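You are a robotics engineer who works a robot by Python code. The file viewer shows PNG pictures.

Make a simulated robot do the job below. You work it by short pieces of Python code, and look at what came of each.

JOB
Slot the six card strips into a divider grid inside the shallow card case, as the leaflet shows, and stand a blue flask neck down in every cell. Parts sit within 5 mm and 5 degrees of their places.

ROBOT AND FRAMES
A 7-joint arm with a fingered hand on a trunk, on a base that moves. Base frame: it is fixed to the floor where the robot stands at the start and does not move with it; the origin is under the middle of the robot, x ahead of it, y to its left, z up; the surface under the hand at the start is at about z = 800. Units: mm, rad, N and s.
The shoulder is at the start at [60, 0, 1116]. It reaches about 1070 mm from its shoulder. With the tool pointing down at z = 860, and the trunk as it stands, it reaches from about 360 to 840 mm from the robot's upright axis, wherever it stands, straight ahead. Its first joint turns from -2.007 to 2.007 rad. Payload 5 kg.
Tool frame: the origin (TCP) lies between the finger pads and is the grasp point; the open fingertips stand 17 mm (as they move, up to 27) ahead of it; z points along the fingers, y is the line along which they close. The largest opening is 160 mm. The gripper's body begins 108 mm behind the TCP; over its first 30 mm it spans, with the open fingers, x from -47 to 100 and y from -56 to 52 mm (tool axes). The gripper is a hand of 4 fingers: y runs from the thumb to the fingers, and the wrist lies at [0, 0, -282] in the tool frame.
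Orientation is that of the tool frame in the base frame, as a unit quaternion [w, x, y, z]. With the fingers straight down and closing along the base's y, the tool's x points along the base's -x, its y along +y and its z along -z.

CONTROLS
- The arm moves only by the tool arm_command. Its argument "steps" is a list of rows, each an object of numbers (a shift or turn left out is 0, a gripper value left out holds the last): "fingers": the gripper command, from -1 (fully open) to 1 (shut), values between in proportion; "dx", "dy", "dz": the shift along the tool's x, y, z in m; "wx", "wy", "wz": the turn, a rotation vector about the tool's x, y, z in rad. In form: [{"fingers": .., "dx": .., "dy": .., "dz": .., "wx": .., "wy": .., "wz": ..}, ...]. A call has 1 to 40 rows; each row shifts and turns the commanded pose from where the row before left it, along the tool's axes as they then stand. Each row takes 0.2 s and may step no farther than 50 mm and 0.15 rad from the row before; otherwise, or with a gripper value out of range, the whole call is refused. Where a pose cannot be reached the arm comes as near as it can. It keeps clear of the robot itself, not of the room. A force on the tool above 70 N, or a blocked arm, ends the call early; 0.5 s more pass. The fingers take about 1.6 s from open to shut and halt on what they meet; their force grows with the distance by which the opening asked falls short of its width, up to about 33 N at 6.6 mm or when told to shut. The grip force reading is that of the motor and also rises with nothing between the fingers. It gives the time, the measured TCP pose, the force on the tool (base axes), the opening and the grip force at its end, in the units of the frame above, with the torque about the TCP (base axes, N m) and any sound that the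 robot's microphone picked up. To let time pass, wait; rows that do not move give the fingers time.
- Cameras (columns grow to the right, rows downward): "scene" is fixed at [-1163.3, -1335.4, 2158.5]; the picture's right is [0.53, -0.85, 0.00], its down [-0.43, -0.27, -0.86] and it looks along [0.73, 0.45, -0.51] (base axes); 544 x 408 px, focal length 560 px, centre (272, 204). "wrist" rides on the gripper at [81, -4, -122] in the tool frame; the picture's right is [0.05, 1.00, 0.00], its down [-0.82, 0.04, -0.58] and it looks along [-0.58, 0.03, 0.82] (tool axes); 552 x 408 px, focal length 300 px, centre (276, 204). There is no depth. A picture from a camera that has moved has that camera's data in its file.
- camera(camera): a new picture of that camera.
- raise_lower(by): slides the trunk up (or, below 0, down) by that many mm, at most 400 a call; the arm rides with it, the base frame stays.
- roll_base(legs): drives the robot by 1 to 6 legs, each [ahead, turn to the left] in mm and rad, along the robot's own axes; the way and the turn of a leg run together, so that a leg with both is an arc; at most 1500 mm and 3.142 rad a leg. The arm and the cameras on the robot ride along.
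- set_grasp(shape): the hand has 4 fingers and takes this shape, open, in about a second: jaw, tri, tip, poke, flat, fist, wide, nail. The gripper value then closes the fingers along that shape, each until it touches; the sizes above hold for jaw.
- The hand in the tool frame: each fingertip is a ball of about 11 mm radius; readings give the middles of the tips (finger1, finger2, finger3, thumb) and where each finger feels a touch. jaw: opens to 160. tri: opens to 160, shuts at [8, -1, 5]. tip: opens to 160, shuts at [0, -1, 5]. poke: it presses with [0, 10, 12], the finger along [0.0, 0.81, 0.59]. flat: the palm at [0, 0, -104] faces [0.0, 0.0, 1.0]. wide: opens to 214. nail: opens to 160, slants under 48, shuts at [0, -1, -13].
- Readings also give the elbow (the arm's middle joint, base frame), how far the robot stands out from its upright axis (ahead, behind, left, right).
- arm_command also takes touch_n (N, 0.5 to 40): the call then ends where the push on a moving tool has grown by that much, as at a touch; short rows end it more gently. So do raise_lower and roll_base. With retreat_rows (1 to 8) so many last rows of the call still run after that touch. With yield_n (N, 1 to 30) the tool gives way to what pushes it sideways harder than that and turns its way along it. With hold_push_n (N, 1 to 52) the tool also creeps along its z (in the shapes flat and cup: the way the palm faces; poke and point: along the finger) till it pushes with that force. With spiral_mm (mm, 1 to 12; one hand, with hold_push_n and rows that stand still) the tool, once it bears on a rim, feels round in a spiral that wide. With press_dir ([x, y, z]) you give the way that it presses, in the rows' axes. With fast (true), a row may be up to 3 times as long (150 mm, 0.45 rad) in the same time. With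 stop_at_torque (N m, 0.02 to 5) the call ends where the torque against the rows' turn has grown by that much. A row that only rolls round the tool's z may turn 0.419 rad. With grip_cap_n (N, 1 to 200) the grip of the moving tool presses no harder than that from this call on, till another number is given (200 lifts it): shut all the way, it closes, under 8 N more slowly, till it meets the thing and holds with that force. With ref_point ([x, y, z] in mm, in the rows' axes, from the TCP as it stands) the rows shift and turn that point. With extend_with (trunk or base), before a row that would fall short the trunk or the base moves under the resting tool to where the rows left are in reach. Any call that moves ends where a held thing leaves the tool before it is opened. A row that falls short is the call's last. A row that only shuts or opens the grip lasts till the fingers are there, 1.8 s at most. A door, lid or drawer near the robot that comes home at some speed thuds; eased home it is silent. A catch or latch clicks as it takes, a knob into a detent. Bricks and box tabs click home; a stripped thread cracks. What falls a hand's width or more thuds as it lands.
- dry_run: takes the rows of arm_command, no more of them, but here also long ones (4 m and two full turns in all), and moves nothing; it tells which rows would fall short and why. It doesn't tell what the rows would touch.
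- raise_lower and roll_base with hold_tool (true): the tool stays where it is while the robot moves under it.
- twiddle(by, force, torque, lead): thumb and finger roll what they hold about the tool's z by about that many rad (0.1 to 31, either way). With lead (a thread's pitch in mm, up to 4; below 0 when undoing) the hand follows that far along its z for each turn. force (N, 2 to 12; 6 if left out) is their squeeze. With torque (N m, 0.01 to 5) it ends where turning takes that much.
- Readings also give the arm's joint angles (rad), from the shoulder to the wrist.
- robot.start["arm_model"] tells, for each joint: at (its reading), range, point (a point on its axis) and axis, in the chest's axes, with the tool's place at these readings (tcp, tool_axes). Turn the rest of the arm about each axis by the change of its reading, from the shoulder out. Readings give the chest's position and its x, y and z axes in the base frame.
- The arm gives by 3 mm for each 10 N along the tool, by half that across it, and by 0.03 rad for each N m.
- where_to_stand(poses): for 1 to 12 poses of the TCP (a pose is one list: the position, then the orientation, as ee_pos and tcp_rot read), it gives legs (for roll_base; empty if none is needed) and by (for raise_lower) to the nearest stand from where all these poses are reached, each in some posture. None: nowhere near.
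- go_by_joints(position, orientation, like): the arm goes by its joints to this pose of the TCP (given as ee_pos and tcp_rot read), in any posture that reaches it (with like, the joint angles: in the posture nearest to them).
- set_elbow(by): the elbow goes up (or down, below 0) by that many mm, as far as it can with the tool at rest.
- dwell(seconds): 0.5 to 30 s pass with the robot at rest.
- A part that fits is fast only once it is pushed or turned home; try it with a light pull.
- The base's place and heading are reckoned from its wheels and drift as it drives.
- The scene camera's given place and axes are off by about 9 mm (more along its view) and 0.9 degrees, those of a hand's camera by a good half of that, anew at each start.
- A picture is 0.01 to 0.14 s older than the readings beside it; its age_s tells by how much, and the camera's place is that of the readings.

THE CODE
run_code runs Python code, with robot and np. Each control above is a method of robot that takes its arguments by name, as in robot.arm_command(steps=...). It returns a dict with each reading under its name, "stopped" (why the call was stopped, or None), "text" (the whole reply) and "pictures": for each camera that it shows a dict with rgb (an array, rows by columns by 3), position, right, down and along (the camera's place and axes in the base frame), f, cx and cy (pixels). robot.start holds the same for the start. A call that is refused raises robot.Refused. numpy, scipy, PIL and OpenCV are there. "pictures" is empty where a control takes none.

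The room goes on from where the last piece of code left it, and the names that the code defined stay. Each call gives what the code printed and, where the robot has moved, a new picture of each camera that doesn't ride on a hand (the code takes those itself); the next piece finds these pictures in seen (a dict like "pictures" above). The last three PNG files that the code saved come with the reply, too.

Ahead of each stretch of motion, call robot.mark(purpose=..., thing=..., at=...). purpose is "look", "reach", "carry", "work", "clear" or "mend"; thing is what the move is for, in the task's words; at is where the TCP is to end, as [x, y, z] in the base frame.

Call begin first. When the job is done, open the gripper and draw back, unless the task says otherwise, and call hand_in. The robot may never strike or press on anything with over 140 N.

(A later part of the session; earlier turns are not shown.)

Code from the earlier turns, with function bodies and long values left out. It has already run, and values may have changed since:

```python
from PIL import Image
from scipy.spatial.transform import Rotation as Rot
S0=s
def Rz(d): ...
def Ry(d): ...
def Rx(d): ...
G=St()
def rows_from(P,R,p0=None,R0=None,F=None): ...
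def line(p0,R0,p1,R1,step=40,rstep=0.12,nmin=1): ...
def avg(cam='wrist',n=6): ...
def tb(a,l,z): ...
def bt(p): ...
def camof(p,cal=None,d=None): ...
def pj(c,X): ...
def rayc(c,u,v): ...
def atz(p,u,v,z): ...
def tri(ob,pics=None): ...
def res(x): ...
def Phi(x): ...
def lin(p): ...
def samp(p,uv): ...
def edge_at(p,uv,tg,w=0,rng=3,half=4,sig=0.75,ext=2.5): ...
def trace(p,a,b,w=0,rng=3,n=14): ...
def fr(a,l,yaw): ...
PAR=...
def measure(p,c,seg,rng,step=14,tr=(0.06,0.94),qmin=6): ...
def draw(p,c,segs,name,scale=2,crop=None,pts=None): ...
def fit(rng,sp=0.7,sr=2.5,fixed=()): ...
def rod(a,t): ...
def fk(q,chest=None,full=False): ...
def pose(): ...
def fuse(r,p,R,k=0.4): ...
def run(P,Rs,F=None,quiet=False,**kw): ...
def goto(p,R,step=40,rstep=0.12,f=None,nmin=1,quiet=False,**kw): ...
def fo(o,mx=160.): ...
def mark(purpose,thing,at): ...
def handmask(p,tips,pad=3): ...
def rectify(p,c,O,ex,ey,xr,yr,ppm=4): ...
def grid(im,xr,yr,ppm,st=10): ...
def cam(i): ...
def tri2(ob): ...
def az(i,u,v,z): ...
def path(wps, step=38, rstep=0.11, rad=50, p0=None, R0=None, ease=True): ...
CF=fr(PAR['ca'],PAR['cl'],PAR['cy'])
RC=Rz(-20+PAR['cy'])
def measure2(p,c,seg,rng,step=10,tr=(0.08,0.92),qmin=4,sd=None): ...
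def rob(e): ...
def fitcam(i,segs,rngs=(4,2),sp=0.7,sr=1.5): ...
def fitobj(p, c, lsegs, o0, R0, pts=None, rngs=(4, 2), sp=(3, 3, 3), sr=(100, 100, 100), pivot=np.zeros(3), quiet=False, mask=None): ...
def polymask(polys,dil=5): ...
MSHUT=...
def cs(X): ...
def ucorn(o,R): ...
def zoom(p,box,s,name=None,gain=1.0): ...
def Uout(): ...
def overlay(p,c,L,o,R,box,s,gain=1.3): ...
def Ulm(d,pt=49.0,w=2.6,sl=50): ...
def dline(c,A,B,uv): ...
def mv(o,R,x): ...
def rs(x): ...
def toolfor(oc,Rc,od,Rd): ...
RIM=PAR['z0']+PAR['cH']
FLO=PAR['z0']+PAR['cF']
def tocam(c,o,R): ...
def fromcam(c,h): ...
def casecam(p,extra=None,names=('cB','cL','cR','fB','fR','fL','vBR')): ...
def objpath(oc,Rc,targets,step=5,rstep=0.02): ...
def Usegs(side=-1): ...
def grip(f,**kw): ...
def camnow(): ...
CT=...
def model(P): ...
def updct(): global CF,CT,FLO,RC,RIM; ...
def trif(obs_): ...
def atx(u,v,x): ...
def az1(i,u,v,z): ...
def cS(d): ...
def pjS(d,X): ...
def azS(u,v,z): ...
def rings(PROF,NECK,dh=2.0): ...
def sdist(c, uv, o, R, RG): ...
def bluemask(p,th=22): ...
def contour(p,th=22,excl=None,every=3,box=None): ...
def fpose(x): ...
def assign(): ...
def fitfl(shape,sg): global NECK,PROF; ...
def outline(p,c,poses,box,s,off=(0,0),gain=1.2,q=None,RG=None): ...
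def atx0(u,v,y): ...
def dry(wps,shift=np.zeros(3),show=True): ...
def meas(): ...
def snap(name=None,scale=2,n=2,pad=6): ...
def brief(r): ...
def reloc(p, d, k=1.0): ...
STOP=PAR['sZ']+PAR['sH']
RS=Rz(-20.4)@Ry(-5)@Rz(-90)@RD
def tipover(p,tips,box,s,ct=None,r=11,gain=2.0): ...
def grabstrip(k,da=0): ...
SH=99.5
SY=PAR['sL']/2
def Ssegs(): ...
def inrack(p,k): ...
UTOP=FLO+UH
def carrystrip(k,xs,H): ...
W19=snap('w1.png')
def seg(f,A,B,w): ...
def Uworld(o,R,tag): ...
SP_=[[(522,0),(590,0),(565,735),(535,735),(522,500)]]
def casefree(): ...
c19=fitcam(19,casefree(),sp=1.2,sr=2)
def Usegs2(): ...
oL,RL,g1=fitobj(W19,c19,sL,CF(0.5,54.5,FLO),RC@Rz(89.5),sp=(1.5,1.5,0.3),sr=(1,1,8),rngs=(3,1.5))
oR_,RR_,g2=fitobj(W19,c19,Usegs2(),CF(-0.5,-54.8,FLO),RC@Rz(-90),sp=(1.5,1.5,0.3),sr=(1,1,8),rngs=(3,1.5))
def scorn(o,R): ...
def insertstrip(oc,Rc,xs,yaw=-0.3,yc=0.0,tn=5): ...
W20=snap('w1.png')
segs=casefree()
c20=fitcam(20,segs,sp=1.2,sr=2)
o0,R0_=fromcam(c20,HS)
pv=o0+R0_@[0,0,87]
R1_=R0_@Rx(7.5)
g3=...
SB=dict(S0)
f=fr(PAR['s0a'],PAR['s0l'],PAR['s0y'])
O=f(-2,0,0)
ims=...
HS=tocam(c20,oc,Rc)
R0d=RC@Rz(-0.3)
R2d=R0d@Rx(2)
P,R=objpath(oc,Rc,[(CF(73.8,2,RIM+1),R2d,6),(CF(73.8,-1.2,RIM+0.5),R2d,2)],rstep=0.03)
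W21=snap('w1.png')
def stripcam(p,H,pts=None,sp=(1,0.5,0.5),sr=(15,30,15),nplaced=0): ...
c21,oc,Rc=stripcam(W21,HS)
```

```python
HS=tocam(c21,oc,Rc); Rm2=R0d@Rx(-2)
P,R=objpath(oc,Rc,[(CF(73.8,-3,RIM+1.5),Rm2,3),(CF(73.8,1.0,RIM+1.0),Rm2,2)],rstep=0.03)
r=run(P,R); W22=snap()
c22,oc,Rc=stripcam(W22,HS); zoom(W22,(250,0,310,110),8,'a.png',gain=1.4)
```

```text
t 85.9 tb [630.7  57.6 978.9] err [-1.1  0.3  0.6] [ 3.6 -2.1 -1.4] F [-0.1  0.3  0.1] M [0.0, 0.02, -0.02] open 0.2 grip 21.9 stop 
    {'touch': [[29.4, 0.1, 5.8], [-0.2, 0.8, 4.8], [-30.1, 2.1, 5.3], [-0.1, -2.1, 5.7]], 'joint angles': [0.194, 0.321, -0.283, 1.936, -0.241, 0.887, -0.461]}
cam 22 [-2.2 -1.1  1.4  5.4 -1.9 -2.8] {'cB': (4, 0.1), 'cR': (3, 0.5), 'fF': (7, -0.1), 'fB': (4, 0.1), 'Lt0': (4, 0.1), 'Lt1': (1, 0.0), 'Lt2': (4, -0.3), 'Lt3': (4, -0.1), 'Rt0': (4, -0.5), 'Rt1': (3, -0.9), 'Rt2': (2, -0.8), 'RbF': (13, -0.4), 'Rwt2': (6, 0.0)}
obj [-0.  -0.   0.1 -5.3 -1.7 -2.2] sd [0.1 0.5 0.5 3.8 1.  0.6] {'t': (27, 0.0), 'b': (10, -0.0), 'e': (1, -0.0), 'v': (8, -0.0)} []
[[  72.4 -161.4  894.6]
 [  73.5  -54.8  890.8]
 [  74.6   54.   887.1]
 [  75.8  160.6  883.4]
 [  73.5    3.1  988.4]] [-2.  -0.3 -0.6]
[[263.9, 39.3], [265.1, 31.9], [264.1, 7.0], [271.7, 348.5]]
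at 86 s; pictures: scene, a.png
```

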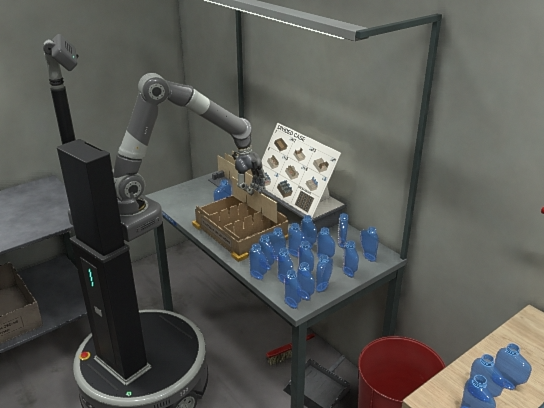

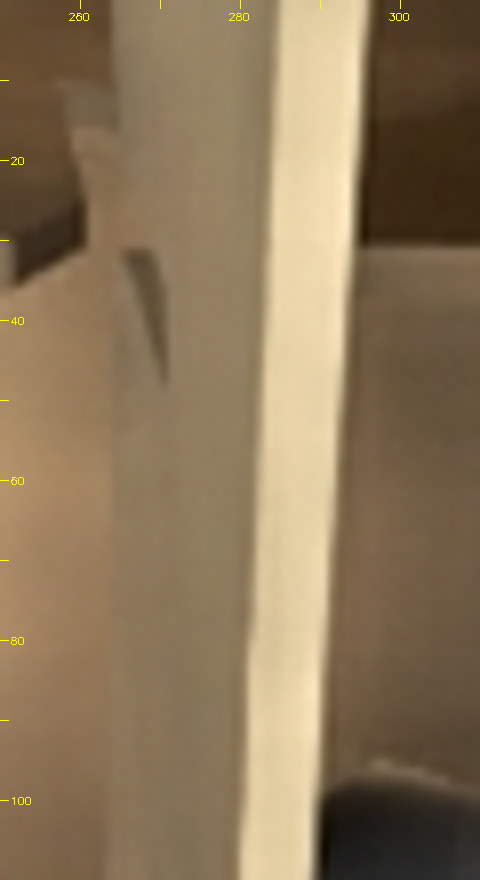

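```python
def stripcam(p,H,pts=None,sp=(1,0.5,0.5),sr=(15,30,15),nplaced=0):
    p['mask']=MSHUT|polymask(SP_)
    segs=casefree(); U=Uworld(oR_,RR_,'R'); segs['Rwt2']=U['Rwt2']
    if nplaced: segs={k:v for k,v in segs.items() if k not in('fB',)}
    c=fitcam(p['i'],segs,sp=1.0,sr=1.3)
    for nm,o_,R_ in (('L',oL,RL),('R',oR_,RR_)):
        s={k:v for k,v in Usegs2().items() if k[0]=='t'}
        o,R,_=fitobj(p,c,s,o_,R_,sp=(1.5,0.1,0.1),sr=(.1,.1,5),rngs=(3,1.5),quiet=True); print(nm,'web y at x=-74,74',[round(float(cs(o+R@[0,y,0])[1]),1) for y in ((74,-74) if nm=='L' else (-74,74))])
    o,R,g=fitobj(p,c,Ssegs(),*fromcam(c,H),pts=pts,pivot=(0,0,87),sp=sp,sr=sr,rngs=(6,2),mask=MSHUT); print(scorn(o,R),RC.T@Rot.from_matrix(R@RC.T).as_rotvec(degrees=True))
    print([pj(c,o+R@np.array(v)).round(1).tolist() for v in [(-1.5,52,10),(0,-SY,SH)]])
    return c,o,R
c22,oc,Rc=stripcam(W22,HS); HS=tocam(c22,oc,Rc)
def finishstrip(oc,Rc,xs,sg,pre=[],tn=5):
    R2=R0d@Rx(2*sg); b=-1.8*sg
    P,R=objpath(oc,Rc,pre+[(CF(xs,b,RIM+0.8),R2,1.6),(CF(xs,b,RIM-6),R0d,3),(CF(xs,b,RIM-12),R0d,6),(CF(xs,0,FLO+54),R0d,7),(CF(xs,0,FLO+40),R0d,5),(CF(xs,0,FLO+5),R0d,8),(CF(xs,0,FLO-3),R0d,2)])
    r=run(P,R,touch_n=tn); print('rows',len(P),'left',np.linalg.norm(P[-1]-pose()[0])); return r
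mark('work','first flat card strip',CF(73.7,0,898))
r=finishstrip(oc,Rc,73.8,-1); W23=snap('w1.png')
```

```text
cam 22 [-1.6 -0.1  0.8  0.7  1.4  0.3] {'cB': (4, 0.0), 'cR': (2, 0.0), 'fF': (7, -0.1), 'fB': (4, -0.0), 'Rwt2': (6, -0.0)}
L web y at x=-74,74 [54.7, 53.9]
R web y at x=-74,74 [-55.3, -54.7]
obj [-0.  -0.   0.1 -5.3 -1.7 -2.2] sd [0.1 0.5 0.5 3.8 1.  0.6] {'t': (27, 0.0), 'b': (10, -0.0), 'e': (1, -0.0), 'v': (8, -0.0)} []
[[  73.1 -161.2  895.3]
 [  73.9  -54.6  891. ]
 [  74.7   54.1  886.6]
 [  75.5  160.7  882.3]
 [  73.9    3.8  988.2]] [-2.3 -0.3 -0.4]
[[265.1, 31.9], [271.7, 348.5]]
t 91.2 tb [630.4  55.7 897.2] err [-0.8  1.6  2.7] [ 0.5  3.8 -0.8] F [-1.  -1.4  1.8] M [0.07, -0.01, 0.0] open 0.2 grip 21.6 stop stopped in row 20: the force on the tool changed by as much as was asked; the commanded po
    {'touch': [[29.5, 0.0, 5.4], [-0.2, 0.6, 5.3], [-31.8, 1.3, 5.3], [0.4, -1.2, 5.1]], 'joint angles': [0.265, 0.463, -0.236, 1.97, -0.098, 0.7, -0.492]}
rows 20 left 3.2164692915059776
at 91 s; pictures: scene, w1.png
```

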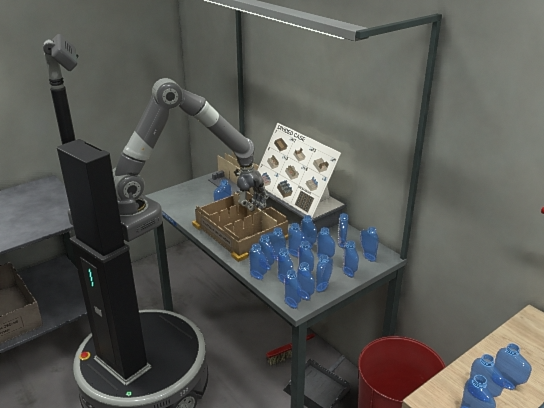

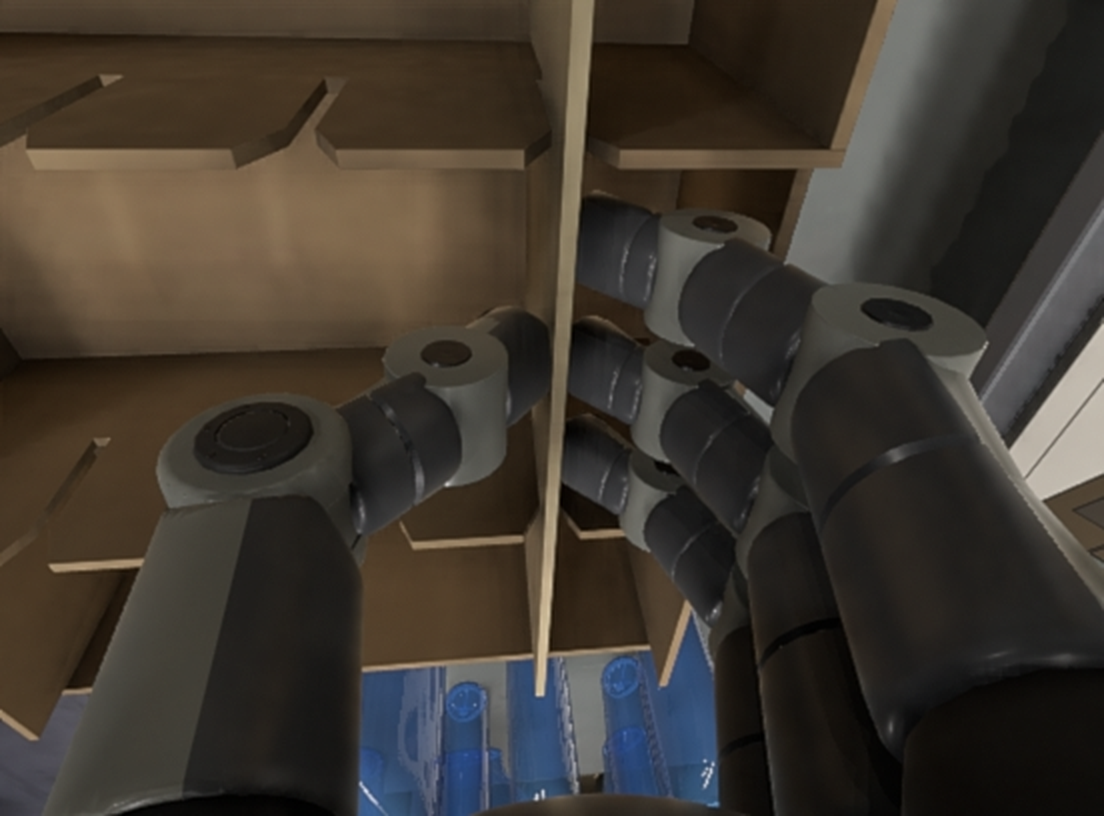

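```python
NM=['first','second','third','fourth']
def releasestrip(k):
    p0,R0=pose(); mark('clear',NM[k]+' flat card strip',p0+[0,0,60]); r=grip(fo(15)); G.est=meas(); return r
def tostrip(k):
    p0,R0=pose(); ph=tb(PAR[f's{k}a']-2.6,PAR[f's{k}l'],STOP+24)
    P,R=path([(p0+[0,0,105],R0,60),(tb(bt(p0)[0]*0.5+345,260,1010),RS,80),(ph+[0,0,45],RS,40),(ph,RS)])
    t=robot.dry_run(steps=rows_from(P,R))['text']
    if not t.startswith('every'): print(t); return None
    mark('reach',NM[k]+' flat card strip',ph-[0,0,33])
    r=run(P,R); p=snap('w1.png'); S=model(PAR)
    c=fitcam(p['i'],{n:S[n] for n in [f's{j}t' for j in range(k,4)]+['tF']+([f's{k}b'] if k==0 else [])},sp=1.0)
    # where the camera puts the hand, against my running estimate
    e=c[0]-c[1]@CT[1].T@CT[0]; print('vision - estimate',bt(e-pose()[0])); dv=bt(e-pose()[0]); G.est=(pose()[0]+tb(dv[0]*0.8,0,0),pose()[1])
    return p
releasestrip(0); p=tostrip(1)
```

```text
t 95.9 tb [785.8 422.6 934.2] err [-2.5  1.2  1.5] [-1.9  0.7  7.9] F [ 0.6 -1.1 -0.1] M [0.0, -0.03, -0.03] open 14.9 grip 0.1 stop 
    {'joint angles': [-0.192, 0.777, -0.096, 1.285, -0.271, 1.173, -0.038]}
cam 24 [-0.6  0.2  0.9  0.3 -1.2 -1.2] {'s1t': (21, 0.0), 's2t': (7, -0.1), 's3t': (8, 0.0)}
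vision - estimate [-2.3  1.9  0.8]
at 96 s; pictures: scene, w1.png
```

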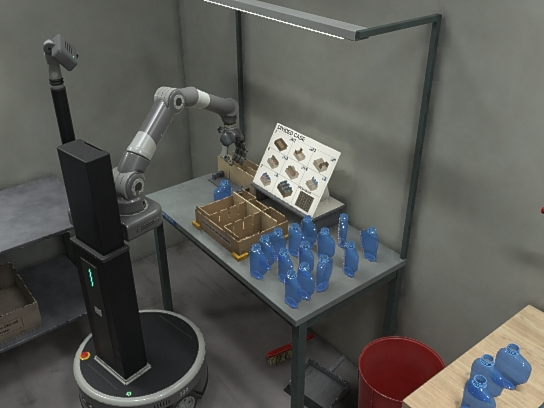

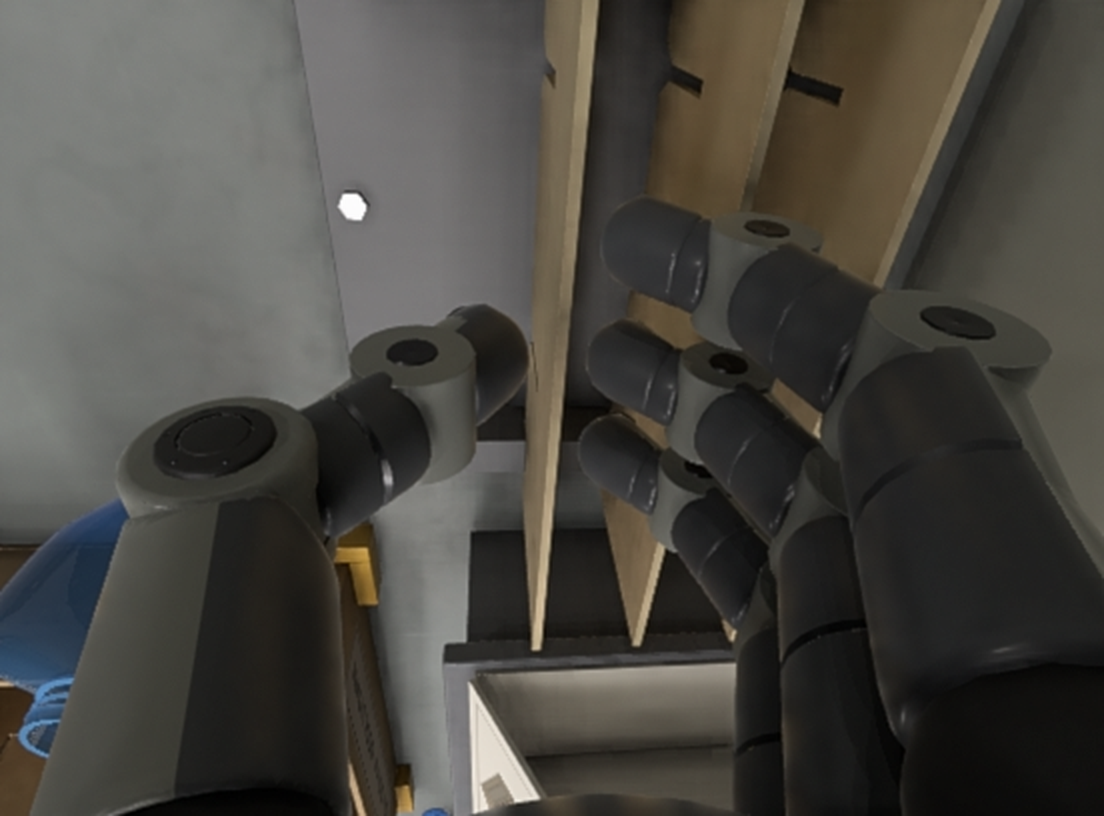

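```python
def grabstrip(k,da=0):
    pg=tb(PAR[f's{k}a']-2.2+da,PAR[f's{k}l'],STOP-10.5)
    p0,R0=pose(); P,R=line(p0,R0,pg+[0,0,22],RS,20); P2,R2=line(pg+[0,0,22],RS,pg,RS,8)
    r=run(P+P2,R+R2,touch_n=6)
    if r['stopped']: return False
    r=grip(1.0,grip_cap_n=25); brief(r); return True
def fetch(k,xs):
    if not grabstrip(k): return None
    p=snap(); p['mask']=MSHUT; H=inrack(p,k)
    pv=H[0]+H[1]@[0,0,87]; R=H[1]@Ry(1.2); H=(pv-R@[0,0,87],R)
    mark('carry',NM[k]+' flat card strip',CF(xs,0,898))
    r=carrystrip(k,xs,H)
    if r is None or r['stopped']: return None
    p=snap('w1.png'); return stripcam(p,H,nplaced=k,sr=(6,30,15))+(p,)
out=fetch(1,24.6); c,oc,Rc,p=out; HS=tocam(c,oc,Rc); zoom(p,(250,0,310,110),8,'a.png',gain=1.4);
```

```text
t 97.6 tb [791.9 421.8 900.2] err [3.2 0.3 2. ] [ 1.3  1.3 -0.3] F [-0.2 -0.8  0.7] M [-0.02, 0.03, 0.01] open 14.9 grip 0.2 stop 
    {'joint angles': [-0.187, 0.831, -0.094, 1.283, -0.25, 1.112, -0.012]}
t 98.7 tb [791.8 421.8 900.3] err [3.2 0.3 2. ] [ 1.3  1.3 -0.3] F [ 0.6 -0.1 -0.4] M [0.01, 0.01, -0.01] open 0.3 grip 25.0 stop 
    {'mean force': [0.06, -0.15, -0.06], 'touch': [[30.6, 1.9, 4.7], [-0.4, 1.9, 4.5], [-30.2, 1.4, 5.3], [0.3, -2.6, 5.1]], 'joint angles': [-0.187, 0.829, -0.094, 1.285, -0.25, 1.11, -0.012]}
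cam 25 [-0.   0.  -0.   0.1 -0.  -0.1] {'s3t': (9, 0.0)}
obj [ 0.6 -0.  -0.1 -0.1 14.4 -7.1] sd [0.1 0.7 0.5 1.4 1.1 0.5] {'t': (29, -0.0), 'b': (12, -0.1), 'e': (1, 0.4), 'v': (8, -0.4)} []
in tool [-0.1  2.5 -9.4] [ 5.8 -0.1  0.4]
[[ 790.   787.8  766.2  739.4  712.4  686.   666.7  650.8  634.9  619.   604.3  593.4  586.8  583.7  581.   578.7  578.7]
 [ 421.6  421.5  420.   418.3  414.7  396.8  366.   332.6  299.1  265.7  231.8  196.5  160.3  123.6   87.    56.    55.6]
 [ 917.5  954.3  983.6 1009.1 1033.9 1051.6 1056.5 1056.8 1057.1 1057.4 1057.3 1055.7 1052.6 1048.4 1044.  1028.7 1010.2]]
t 102.6 tb [ 579.2   53.9 1008.3] err [ 0.6 -1.7 -1.9] [3.1 6.1 1.1] F [ 0.3  0.  -0.2] M [-0.01, -0.05, -0.01] open 0.2 grip 25.2 stop 
    {'touch': [[30.8, 2.3, 5.5], [-0.3, 2.4, 4.8], [-29.8, 1.6, 4.9], [-0.3, -2.6, 4.4]], 'joint angles': [0.248, 0.194, -0.36, 2.021, -0.066, 0.997, -0.801]}
cam 26 [-1.7 -0.4  0.3 -0.2  1.  -0.2] {'cF': (8, -0.0), 'cB': (3, -0.0), 'cR': (4, 0.0), 'fF': (7, -0.1), 'Rwt2': (1, -0.8)}
L web y at x=-74,74 [55.2, 54.8]
R web y at x=-74,74 [-54.8, -53.9]
obj [ 0.1  0.   0.1  2.3 -7.4  2.1] sd [0.1 0.5 0.4 3.2 1.  0.7] {'t': (29, -0.0), 'b': (12, 0.0), 'e': (1, -0.1), 'v': (8, 0.2)} []
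[[  23.8 -158.3  911.8]
 [  23.6  -51.7  915.9]
 [  23.5   57.   920.2]
 [  23.3  163.6  924.3]
 [  23.2   -1.2 1017.5]] [ 2.2 -0.2  0.1]
[[266.5, 45.0], [267.1, 365.2]]
at 103 s; pictures: scene, w1.png, a.png
```

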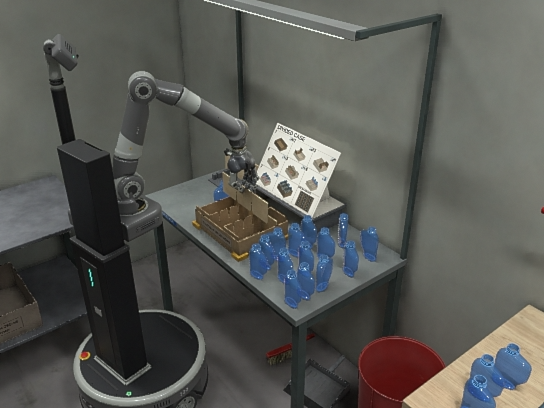

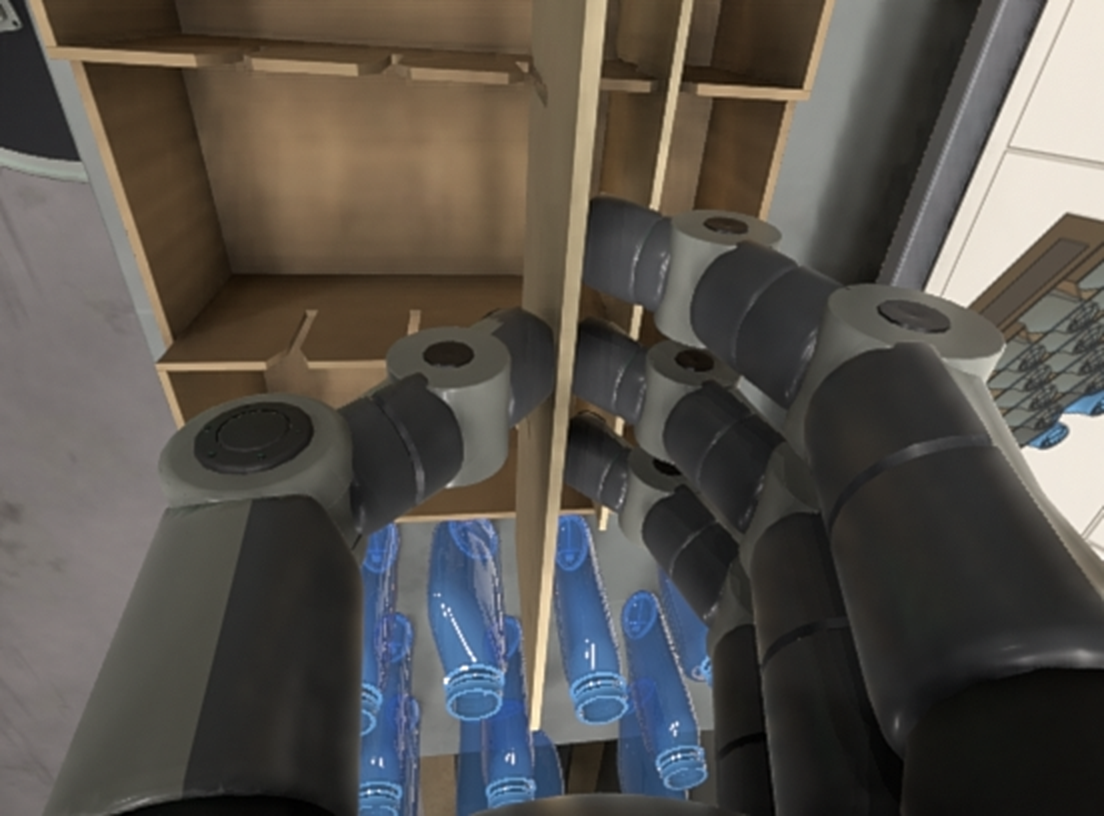

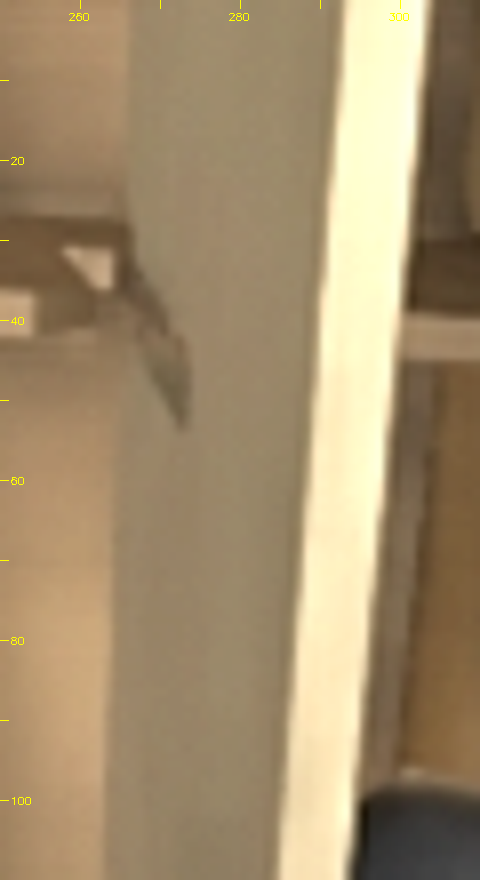

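```python
def refit(p,c,oc,Rc,uv):
    o,R,g=fitobj(p,c,Ssegs(),oc,Rc,pts=[((-1.5,52,10),(2*uv[0],2*uv[1]))]*6,pivot=(0,0,87),sp=(1,1.5,0.6),sr=(4,30,15),rngs=(2,),mask=MSHUT,quiet=True); print(scorn(o,R)); return o,R
oc,Rc=refit(p,c,oc,Rc,(266.8,42.7))
def putstrip(k,oc,Rc,xs):
    mark('work',NM[k]+' flat card strip',CF(xs,0,898)); R2=R0d@Rx(2)
    return finishstrip(oc,Rc,xs,1,pre=[(CF(xs,2.2,UTOP+5),R2,5),(CF(xs,2.2,RIM+2),R2,5)])
r=putstrip(1,oc,Rc,24.6); p=snap('w1.png')
```

```text
[[  23.7 -157.1  912.4]
 [  23.6  -50.5  916.4]
 [  23.4   58.3  920.5]
 [  23.3  164.9  924.6]
 [  23.2    0.1 1017.9]]
t 109.2 tb [582.1  54.3 895.9] err [ 1.8 -0.1  0.2] [ 3.9 -6.5 -0.4] F [ 0.1 -0.2  1.5] M [0.01, -0.01, -0.01] open 0.2 grip 25.3 stop 
    {'touch': [[30.5, 1.7, 4.8], [0.0, 2.4, 5.4], [-30.4, 0.2, 5.3], [0.2, -2.8, 4.3]], 'joint angles': [0.29, 0.38, -0.3, 2.119, 0.134, 0.654, -0.787]}
rows 29 left 0.7055645006134281
at 109 s; pictures: scene, w1.png
```

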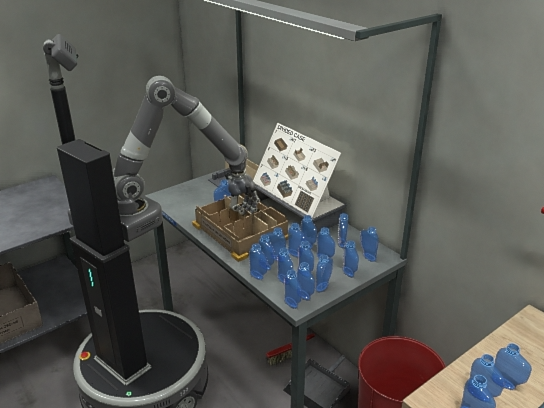

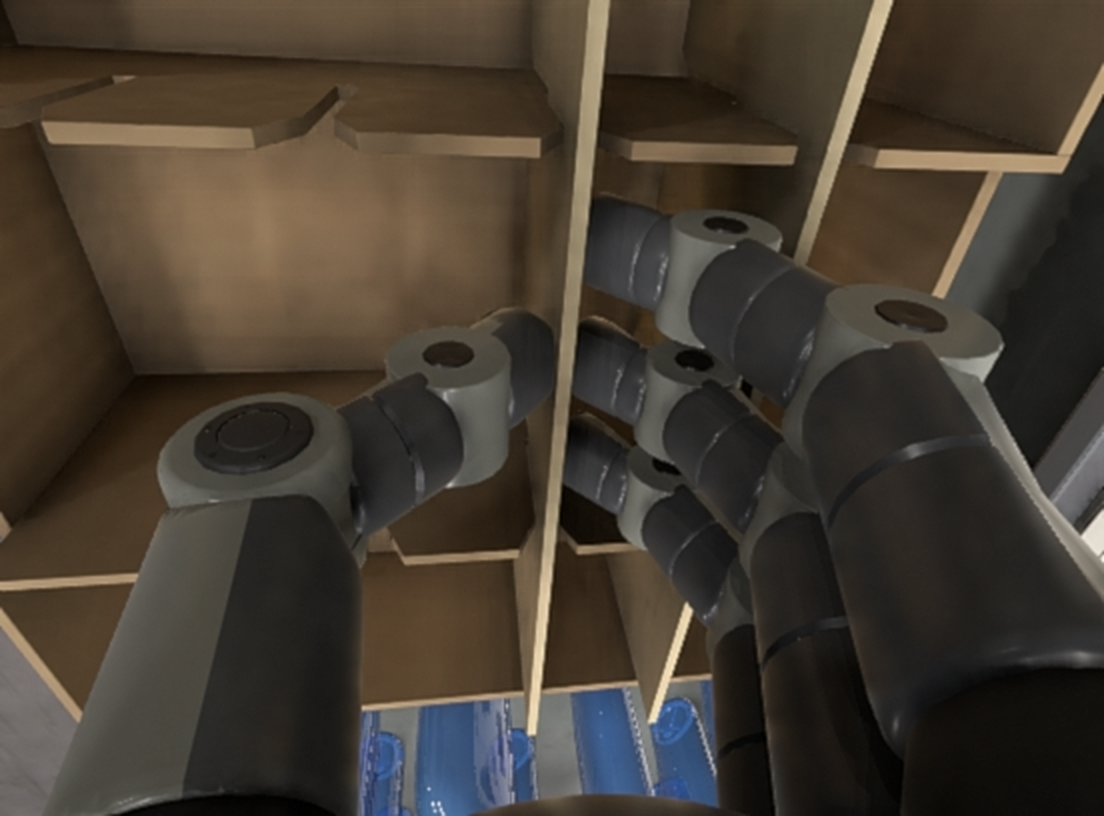

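```python
def tostrip(k):
    p0,R0=pose(); ph=tb(PAR[f's{k}a']-2.2,PAR[f's{k}l'],STOP+24)
    P,R=path([(p0+[0,0,105],R0,60),(tb(bt(p0)[0]*0.5+345,260,1005),RS,80),(ph+tb(-8,0,38),RS,35),(ph,RS)])
    t=robot.dry_run(steps=rows_from(P,R))['text']
    if not t.startswith('every'): print(t); return None
    mark('reach',NM[k]+' flat card strip',ph-[0,0,33])
    r=run(P,R); p=snap('w2.png'); S=model(PAR)
    c=fitcam(p['i'],{n:S[n] for n in [f's{j}t' for j in range(k,4)]},sp=1.0)
    e=c[0]-c[1]@CT[1].T@CT[0]; dv=bt(e-pose()[0]); print('vision - estimate',dv)
    return p if abs(dv[0])<3.5 else None
releasestrip(1); p=tostrip(2)
if p is not None:
    out=fetch(2,-24.6); c,oc,Rc,p=out; HS=tocam(c,oc,Rc); zoom(p,(250,0,310,110),8,'a.png',gain=1.4);
```

```text
t 114.3 tb [834.  423.5 929.9] err [ 0.4  2.3 -2.8] [-6.6  4.1  3.3] F [-0.1  0.2 -0.2] M [0.03, 0.04, -0.02] open 15.2 grip 0.1 stop 
    {'joint angles': [-0.209, 0.927, -0.194, 1.026, -0.23, 1.321, -0.143]}
cam 28 [ 1.  -0.4 -1.2  1.2 -0.6 -2.3] {'s2t': (6, 2.4), 's3t': (8, -0.0)}
vision - estimate [ 0.4  1.5 -3.2]
t 116.1 tb [834.2 421.2 896.6] err [ 0.6 -0.1 -1.6] [-4.9  3.   3.4] F [ 0.3  0.  -0.3] M [0.01, 0.03, -0.03] open 15.2 grip 0.1 stop 
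    {'joint angles': [-0.206, 0.958, -0.185, 1.056, -0.204, 1.244, -0.117]}
t 117.2 tb [834.3 421.8 896.3] err [ 0.6 -0.1 -1.6] [-4.9  3.   3.4] F [-0.   0.4  1. ] M [-0.03, 0.02, -0.03] open 0.1 grip 25.4 stop 
    {'mean force': [0.02, -0.07, 0.43], 'touch': [[30.2, 0.8, 5.6], [0.3, 1.0, 5.4], [-30.0, 1.4, 6.2], [-0.3, -3.8, 4.3]], 'joint angles': [-0.206, 0.958, -0.185, 1.056, -0.204, 1.244, -0.115]}
cam 29 [ 0.8 -0.3  0.5 -0.6 -0.4  0.8] {'s3t': (1, 0.1)}
obj [ -1.3  -0.5   0.6  -0.7 -14.8   3.7] sd [0.1 0.7 0.4 1.4 1.  0.5] {'t': (29, -0.0), 'b': (14, -0.1), 'e': (1, 0.0), 'v': (9, -0.6)} []
in tool [ -0.4   1.5 -11.7] [ 4.1  0.1 -0.1]
[[ 833.9  831.6  807.2  777.   746.9  716.6  686.5  661.7  640.7  619.7  598.7  577.7  558.6  545.   537.6  534.9  532.5  530.5  530.5]
 [ 421.2  421.1  420.1  418.8  417.5  414.7  400.8  375.1  345.5  315.9  286.3  256.7  225.8  192.3  157.   121.1   85.3   55.5   55.2]
 [ 915.7  951.8  977.5  997.7 1017.9 1037.5 1051.6 1056.4 1056.7 1056.9 1057.2 1057.5 1057.1 1055.  1051.2 1046.2 1041.1 1024.9 1006.8]]
t 121.5 tb [ 531.3   54.3 1003.8] err [ 0.7 -0.9 -3. ] [-0.5  4.9 -1.2] F [-1.1 -0.1 -0.1] M [-0.01, -0.01, -0.01] open 0.1 grip 24.8 stop 
    {'touch': [[30.0, 1.4, 5.6], [-0.7, 0.8, 5.3], [-30.5, 0.6, 5.8], [0.0, -2.4, 3.8]], 'joint angles': [0.091, 0.113, -0.541, 2.136, -0.101, 0.986, -0.801]}
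cam 30 [-1.4  1.1 -0.1  0.4  0.2 -0.6] {'cF': (8, 0.0), 'cB': (5, -0.0), 'cR': (4, -0.0), 'fF': (5, 0.1), 'Rwt2': (1, -0.8)}
L web y at x=-74,74 [55.2, 54.9]
R web y at x=-74,74 [-54.7, -54.1]
obj [ 0.3 -0.1  0.3 -3.5 13.7 11. ] sd [0.1 0.5 0.4 3.3 1.  0.6] {'t': (29, 0.0), 'b': (13, 0.1), 'e': (1, -0.2), 'v': (8, 0.2)} []
[[ -27.  -158.2  913.2]
 [ -28.1  -51.5  916.5]
 [ -29.1   57.2  919.8]
 [ -30.2  163.8  923. ]
 [ -26.7   -0.2 1017.6]] [1.7 1.1 0.6]
[[265.8, 44.2], [269.4, 369.0]]
at 121 s; pictures: scene, w2.png, w1.png, a.png
```

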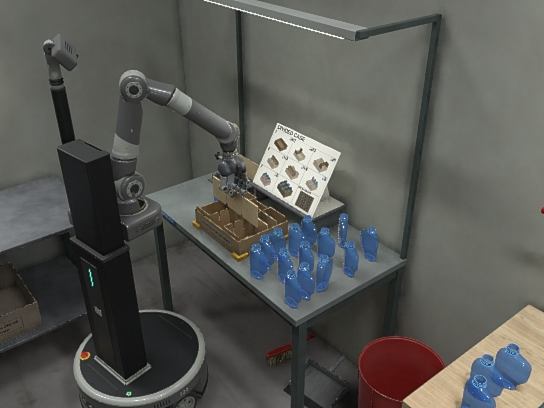

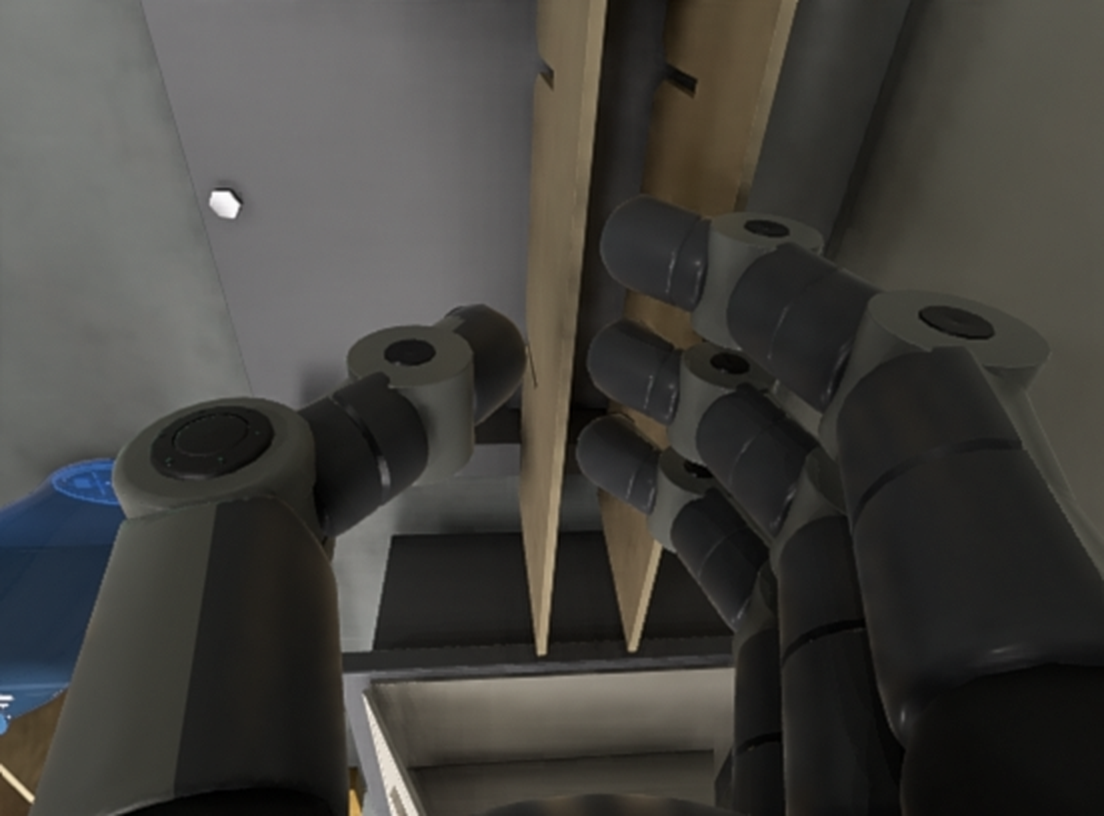

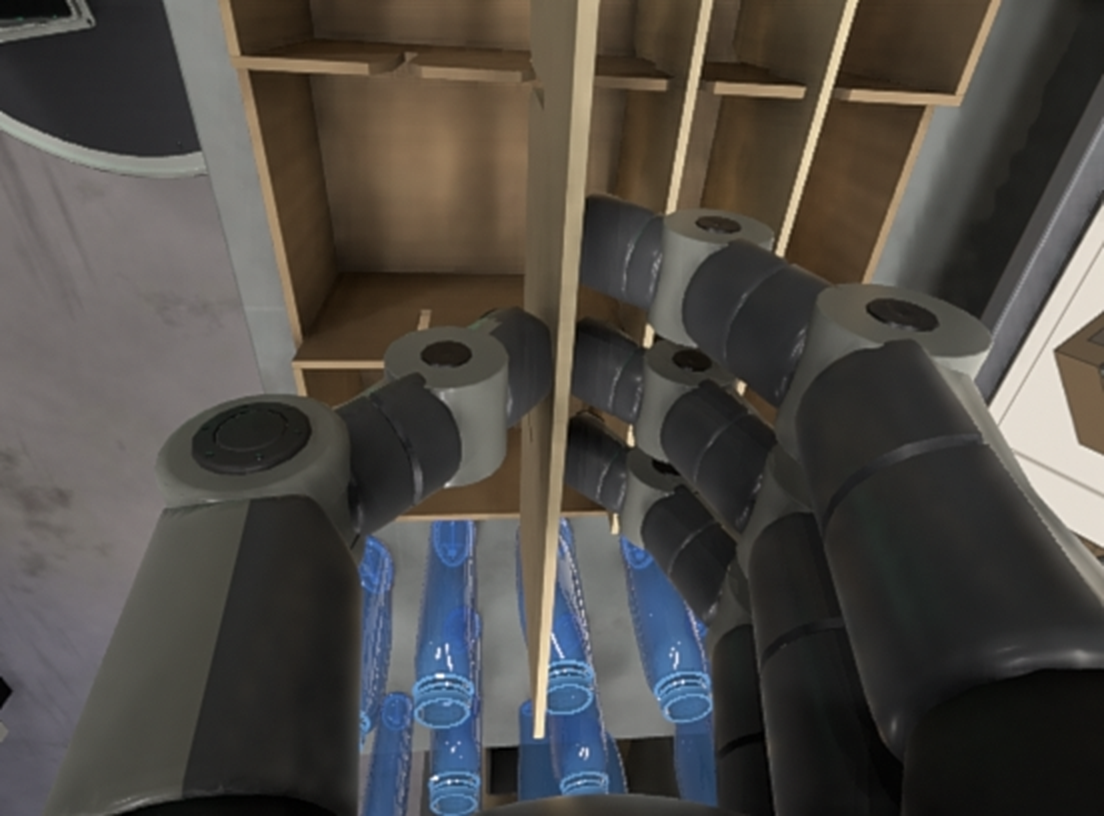

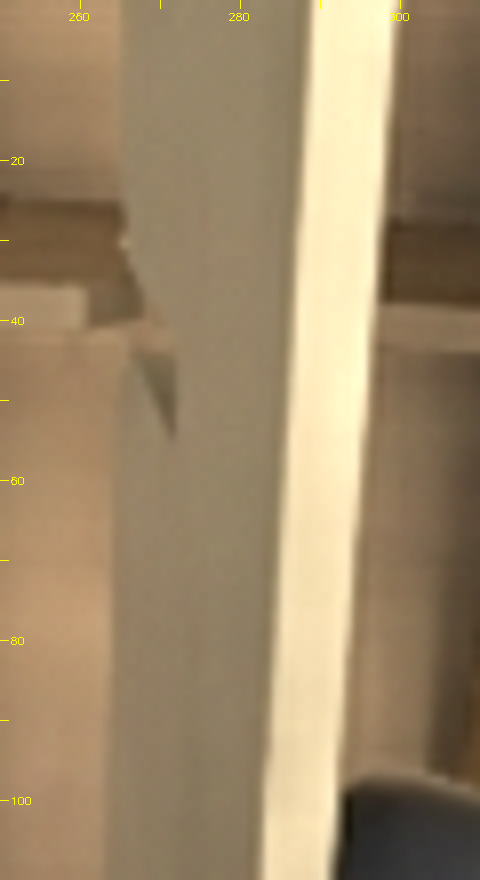

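```python
oc,Rc=refit(p,c,oc,Rc,(266.2,43.9))
r=putstrip(2,oc,Rc,-24.5); p=snap('w1.png')
```

```text
[[ -27.  -158.   913.3]
 [ -28.1  -51.4  916.6]
 [ -29.1   57.4  919.9]
 [ -30.1  164.   923.1]
 [ -26.7   -0.  1017.7]]
t 128.6 tb [533.5  55.1 893.2] err [0.3 0.7 1. ] [ 3.5 -3.   1.2] F [-0.2 -0.1  1.6] M [-0.03, -0.01, 0.03] open 0.1 grip 25.6 stop stopped in row 29: the force on the tool changed by as much as was asked; the commanded po
    {'touch': [[30.3, 1.5, 6.1], [-0.2, 1.2, 5.1], [-30.0, 1.5, 4.4], [0.6, -2.5, 4.6]], 'joint angles': [0.143, 0.325, -0.494, 2.25, 0.239, 0.618, -0.897]}
rows 29 left 1.2896198860657282
at 129 s; pictures: scene, w1.png
```

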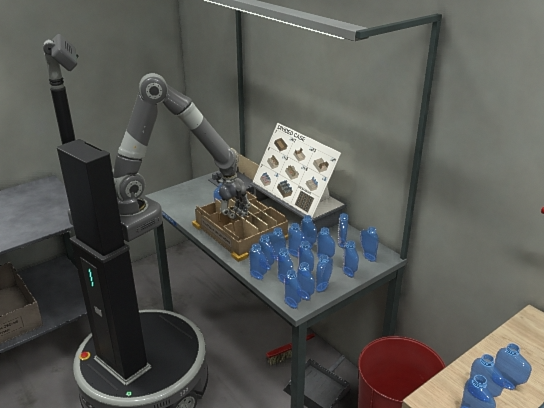

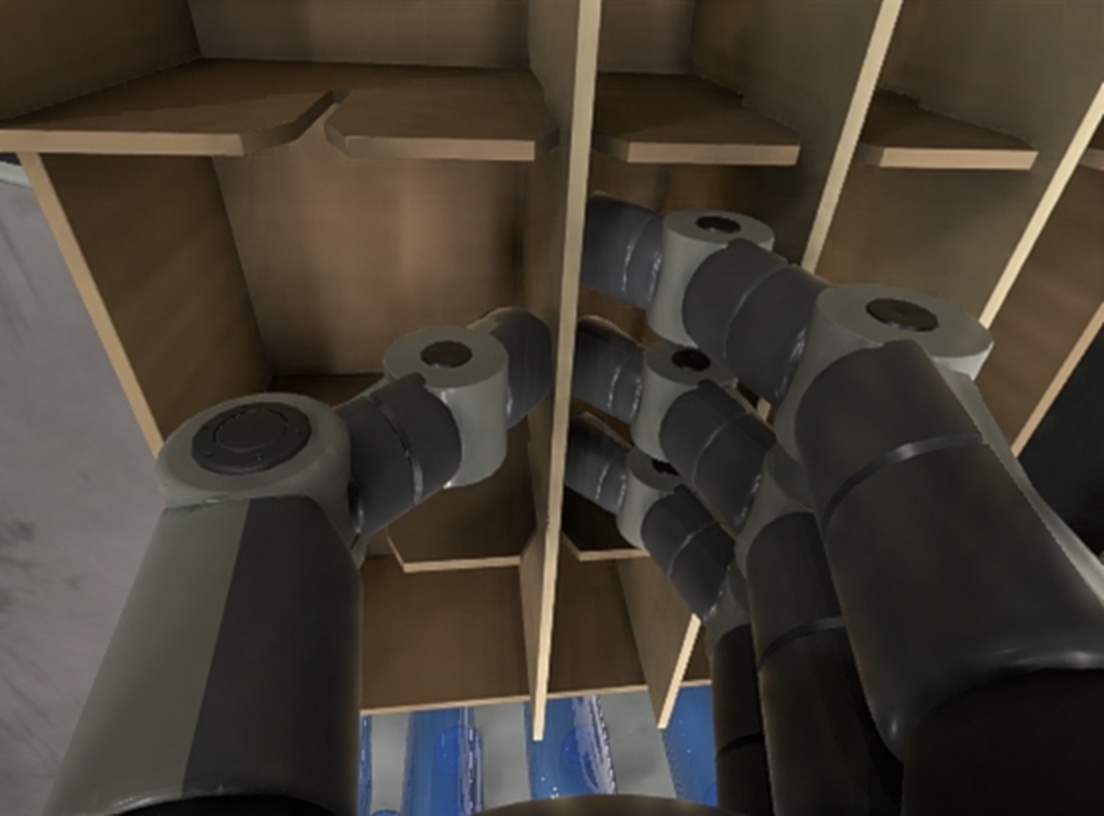

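```python
releasestrip(2); p=tostrip(3)
if p is not None:
    ok=grabstrip(3)
    if ok:
        p=snap(); p['mask']=MSHUT
        c=camof(p); f=fr(PAR['s3a'],PAR['s3l'],PAR['s3y'])
        o,R,sg=fitobj(p,c,Ssegs(),f(0,0,STOP-SH),Rz(-20+PAR['s3y']),pivot=(0,0,87),sp=(3,0.8,0.7),sr=(1.5,30,15),rngs=(6,2)); H=tocam(c,o,R)
        pv=H[0]+H[1]@[0,0,87]; R=H[1]@Ry(1.2); H=(pv-R@[0,0,87],R)
        mark('carry','fourth flat card strip',CF(-73.7,0,898))
        r=carrystrip(3,-73.7,H)
        if r is not None:
            p=snap('w1.png'); c,oc,Rc=stripcam(p,H,nplaced=3,sr=(6,30,15)); zoom(p,(250,0,310,110),8,'a.png',gain=1.4);
```

```text
t 133.8 tb [879.  420.6 932.4] err [ 0.3 -0.1 -0.3] [-5.8  1.4 -3.9] F [ 1.1 -0.2  0.2] M [0.04, -0.01, 0.0] open 15.6 grip 0.0 stop 
    {'joint angles': [-0.201, 1.105, -0.316, 0.696, -0.182, 1.527, -0.25]}
cam 32 [ 1.3 -0.5  0.1 -0.2 -0.4  0.1] {'s3t': (5, 0.1)}
vision - estimate [2.1 1.  0.5]
t 135.6 tb [880.1 421.8 897.9] err [ 1.5  1.1 -0.3] [-5.3 -1.4 -3.9] F [-0.7 -0.1 -0.1] M [0.01, 0.0, 0.03] open 15.6 grip 0.0 stop 
    {'joint angles': [-0.204, 1.127, -0.302, 0.745, -0.152, 1.436, -0.218]}
t 137.1 tb [880.4 421.6 898.1] err [ 1.5  1.1 -0.3] [-5.3 -1.4 -3.9] F [ 0.8  0.3 -0.1] M [0.01, -0.03, 0.03] open 2.1 grip 25.1 stop 
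    {'mean force': [0.2, 0.14, 0.06], 'touch': [[30.1, 0.2, 5.4], [0.0, 0.5, 5.2], [-30.4, 1.4, 5.6], [0.4, -2.9, 2.1]], 'joint angles': [-0.204, 1.127, -0.302, 0.745, -0.152, 1.436, -0.218]}
obj [ -3.6  -0.3   0.3  -0.4 -26.1   1.3] sd [0.1 0.7 0.4 1.4 1.  0.5] {'t': (29, -0.0), 'b': (14, -0.1), 'e': (1, 0.1), 'v': (8, -0.4)} []
[[ 879.3  876.8  850.1  817.9  785.7  753.4  721.1  688.8  660.2  635.2  610.4  585.6  560.8  536.   513.2  497.   488.6  485.9  483.6  481.8  481.7]
 [ 421.1  421.   420.2  419.1  418.1  417.   415.1  404.3  383.2  357.   330.7  304.4  278.1  251.8  223.8  191.6  156.7  121.    85.2   55.5   55.2]
 [ 916.1  952.   974.8  991.2 1007.5 1023.8 1039.8 1051.4 1056.2 1056.6 1056.8 1057.1 1057.3 1057.5 1057.2 1055.2 1051.6 1047.  1042.3 1026.3 1008.3]]
t 141.8 tb [ 480.8   52.9 1007.5] err [-0.9 -2.3 -0.8] [ 1.7  4.6 -1.4] F [ 0.2 -0.3 -1. ] M [0.02, 0.02, -0.02] open 1.3 grip 24.9 stop 
    {'touch': [[30.0, -0.5, 5.6], [-0.4, 1.6, 4.4], [-30.2, 1.5, 4.9], [0.3, -2.5, 4.4]], 'joint angles': [-0.15, -0.005, -0.812, 2.246, -0.182, 0.986, -0.777]}
cam 34 [-2.6  1.  -0.2  0.5  1.4 -0.3] {'cF': (7, -0.0), 'cB': (6, 0.0), 'cR': (2, 0.0), 'fF': (4, -0.1), 'Rwt2': (1, -1.1)}
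L web y at x=-74,74 [55.1, 54.8]
Traceback (most recent call last):
  File "code53", line 13, in <module>
    p=snap('w1.png'); c,oc,Rc=stripcam(p,H,nplaced=3,sr=(6,30,15)); zoom(p,(250,0,310,110),8,'a.png',gain=1.4);
                              ~~~~~~~~^^^^^^^^^^^^^^^^^^^^^^^^^^^^
  File "code47", line 9, in stripcam
    o,R,_=fitobj(p,c,s,o_,R_,sp=(1.5,0.1,0.1),sr=(.1,.1,5),rngs=(3,1.5),quiet=True); print(nm,'web y at x=-74,74',[round(float(cs(o+R@[0,y,0])[1]),1) for y in ((74,-74) if nm=='L' else (-74,74))])
          ~~~~~~^^^^^^^^^^^^^^^^^^^^^^^^^^^^^^^^^^^^^^^^^^^^^^^^^^^^^^^^^^^^^^^^^^^
  File "code16", line 42, in fitobj
    o=least_squares(rs,x); x=o.x
  File "code16", line 41, in rs
    return np.r_[np.concatenate([rob(de[n]/M[n][3]) for n in M]),pr(x,1.0),x[:3]/sp,x[3:]/sr]
                 ~~~~~~~~~~~~~~^^^^^^^^^^^^^^^^^^^^^^^^^^^^^^^^^
ValueError: need at least one array to concatenate
at 142 s; pictures: scene, w2.png, w1.png
```

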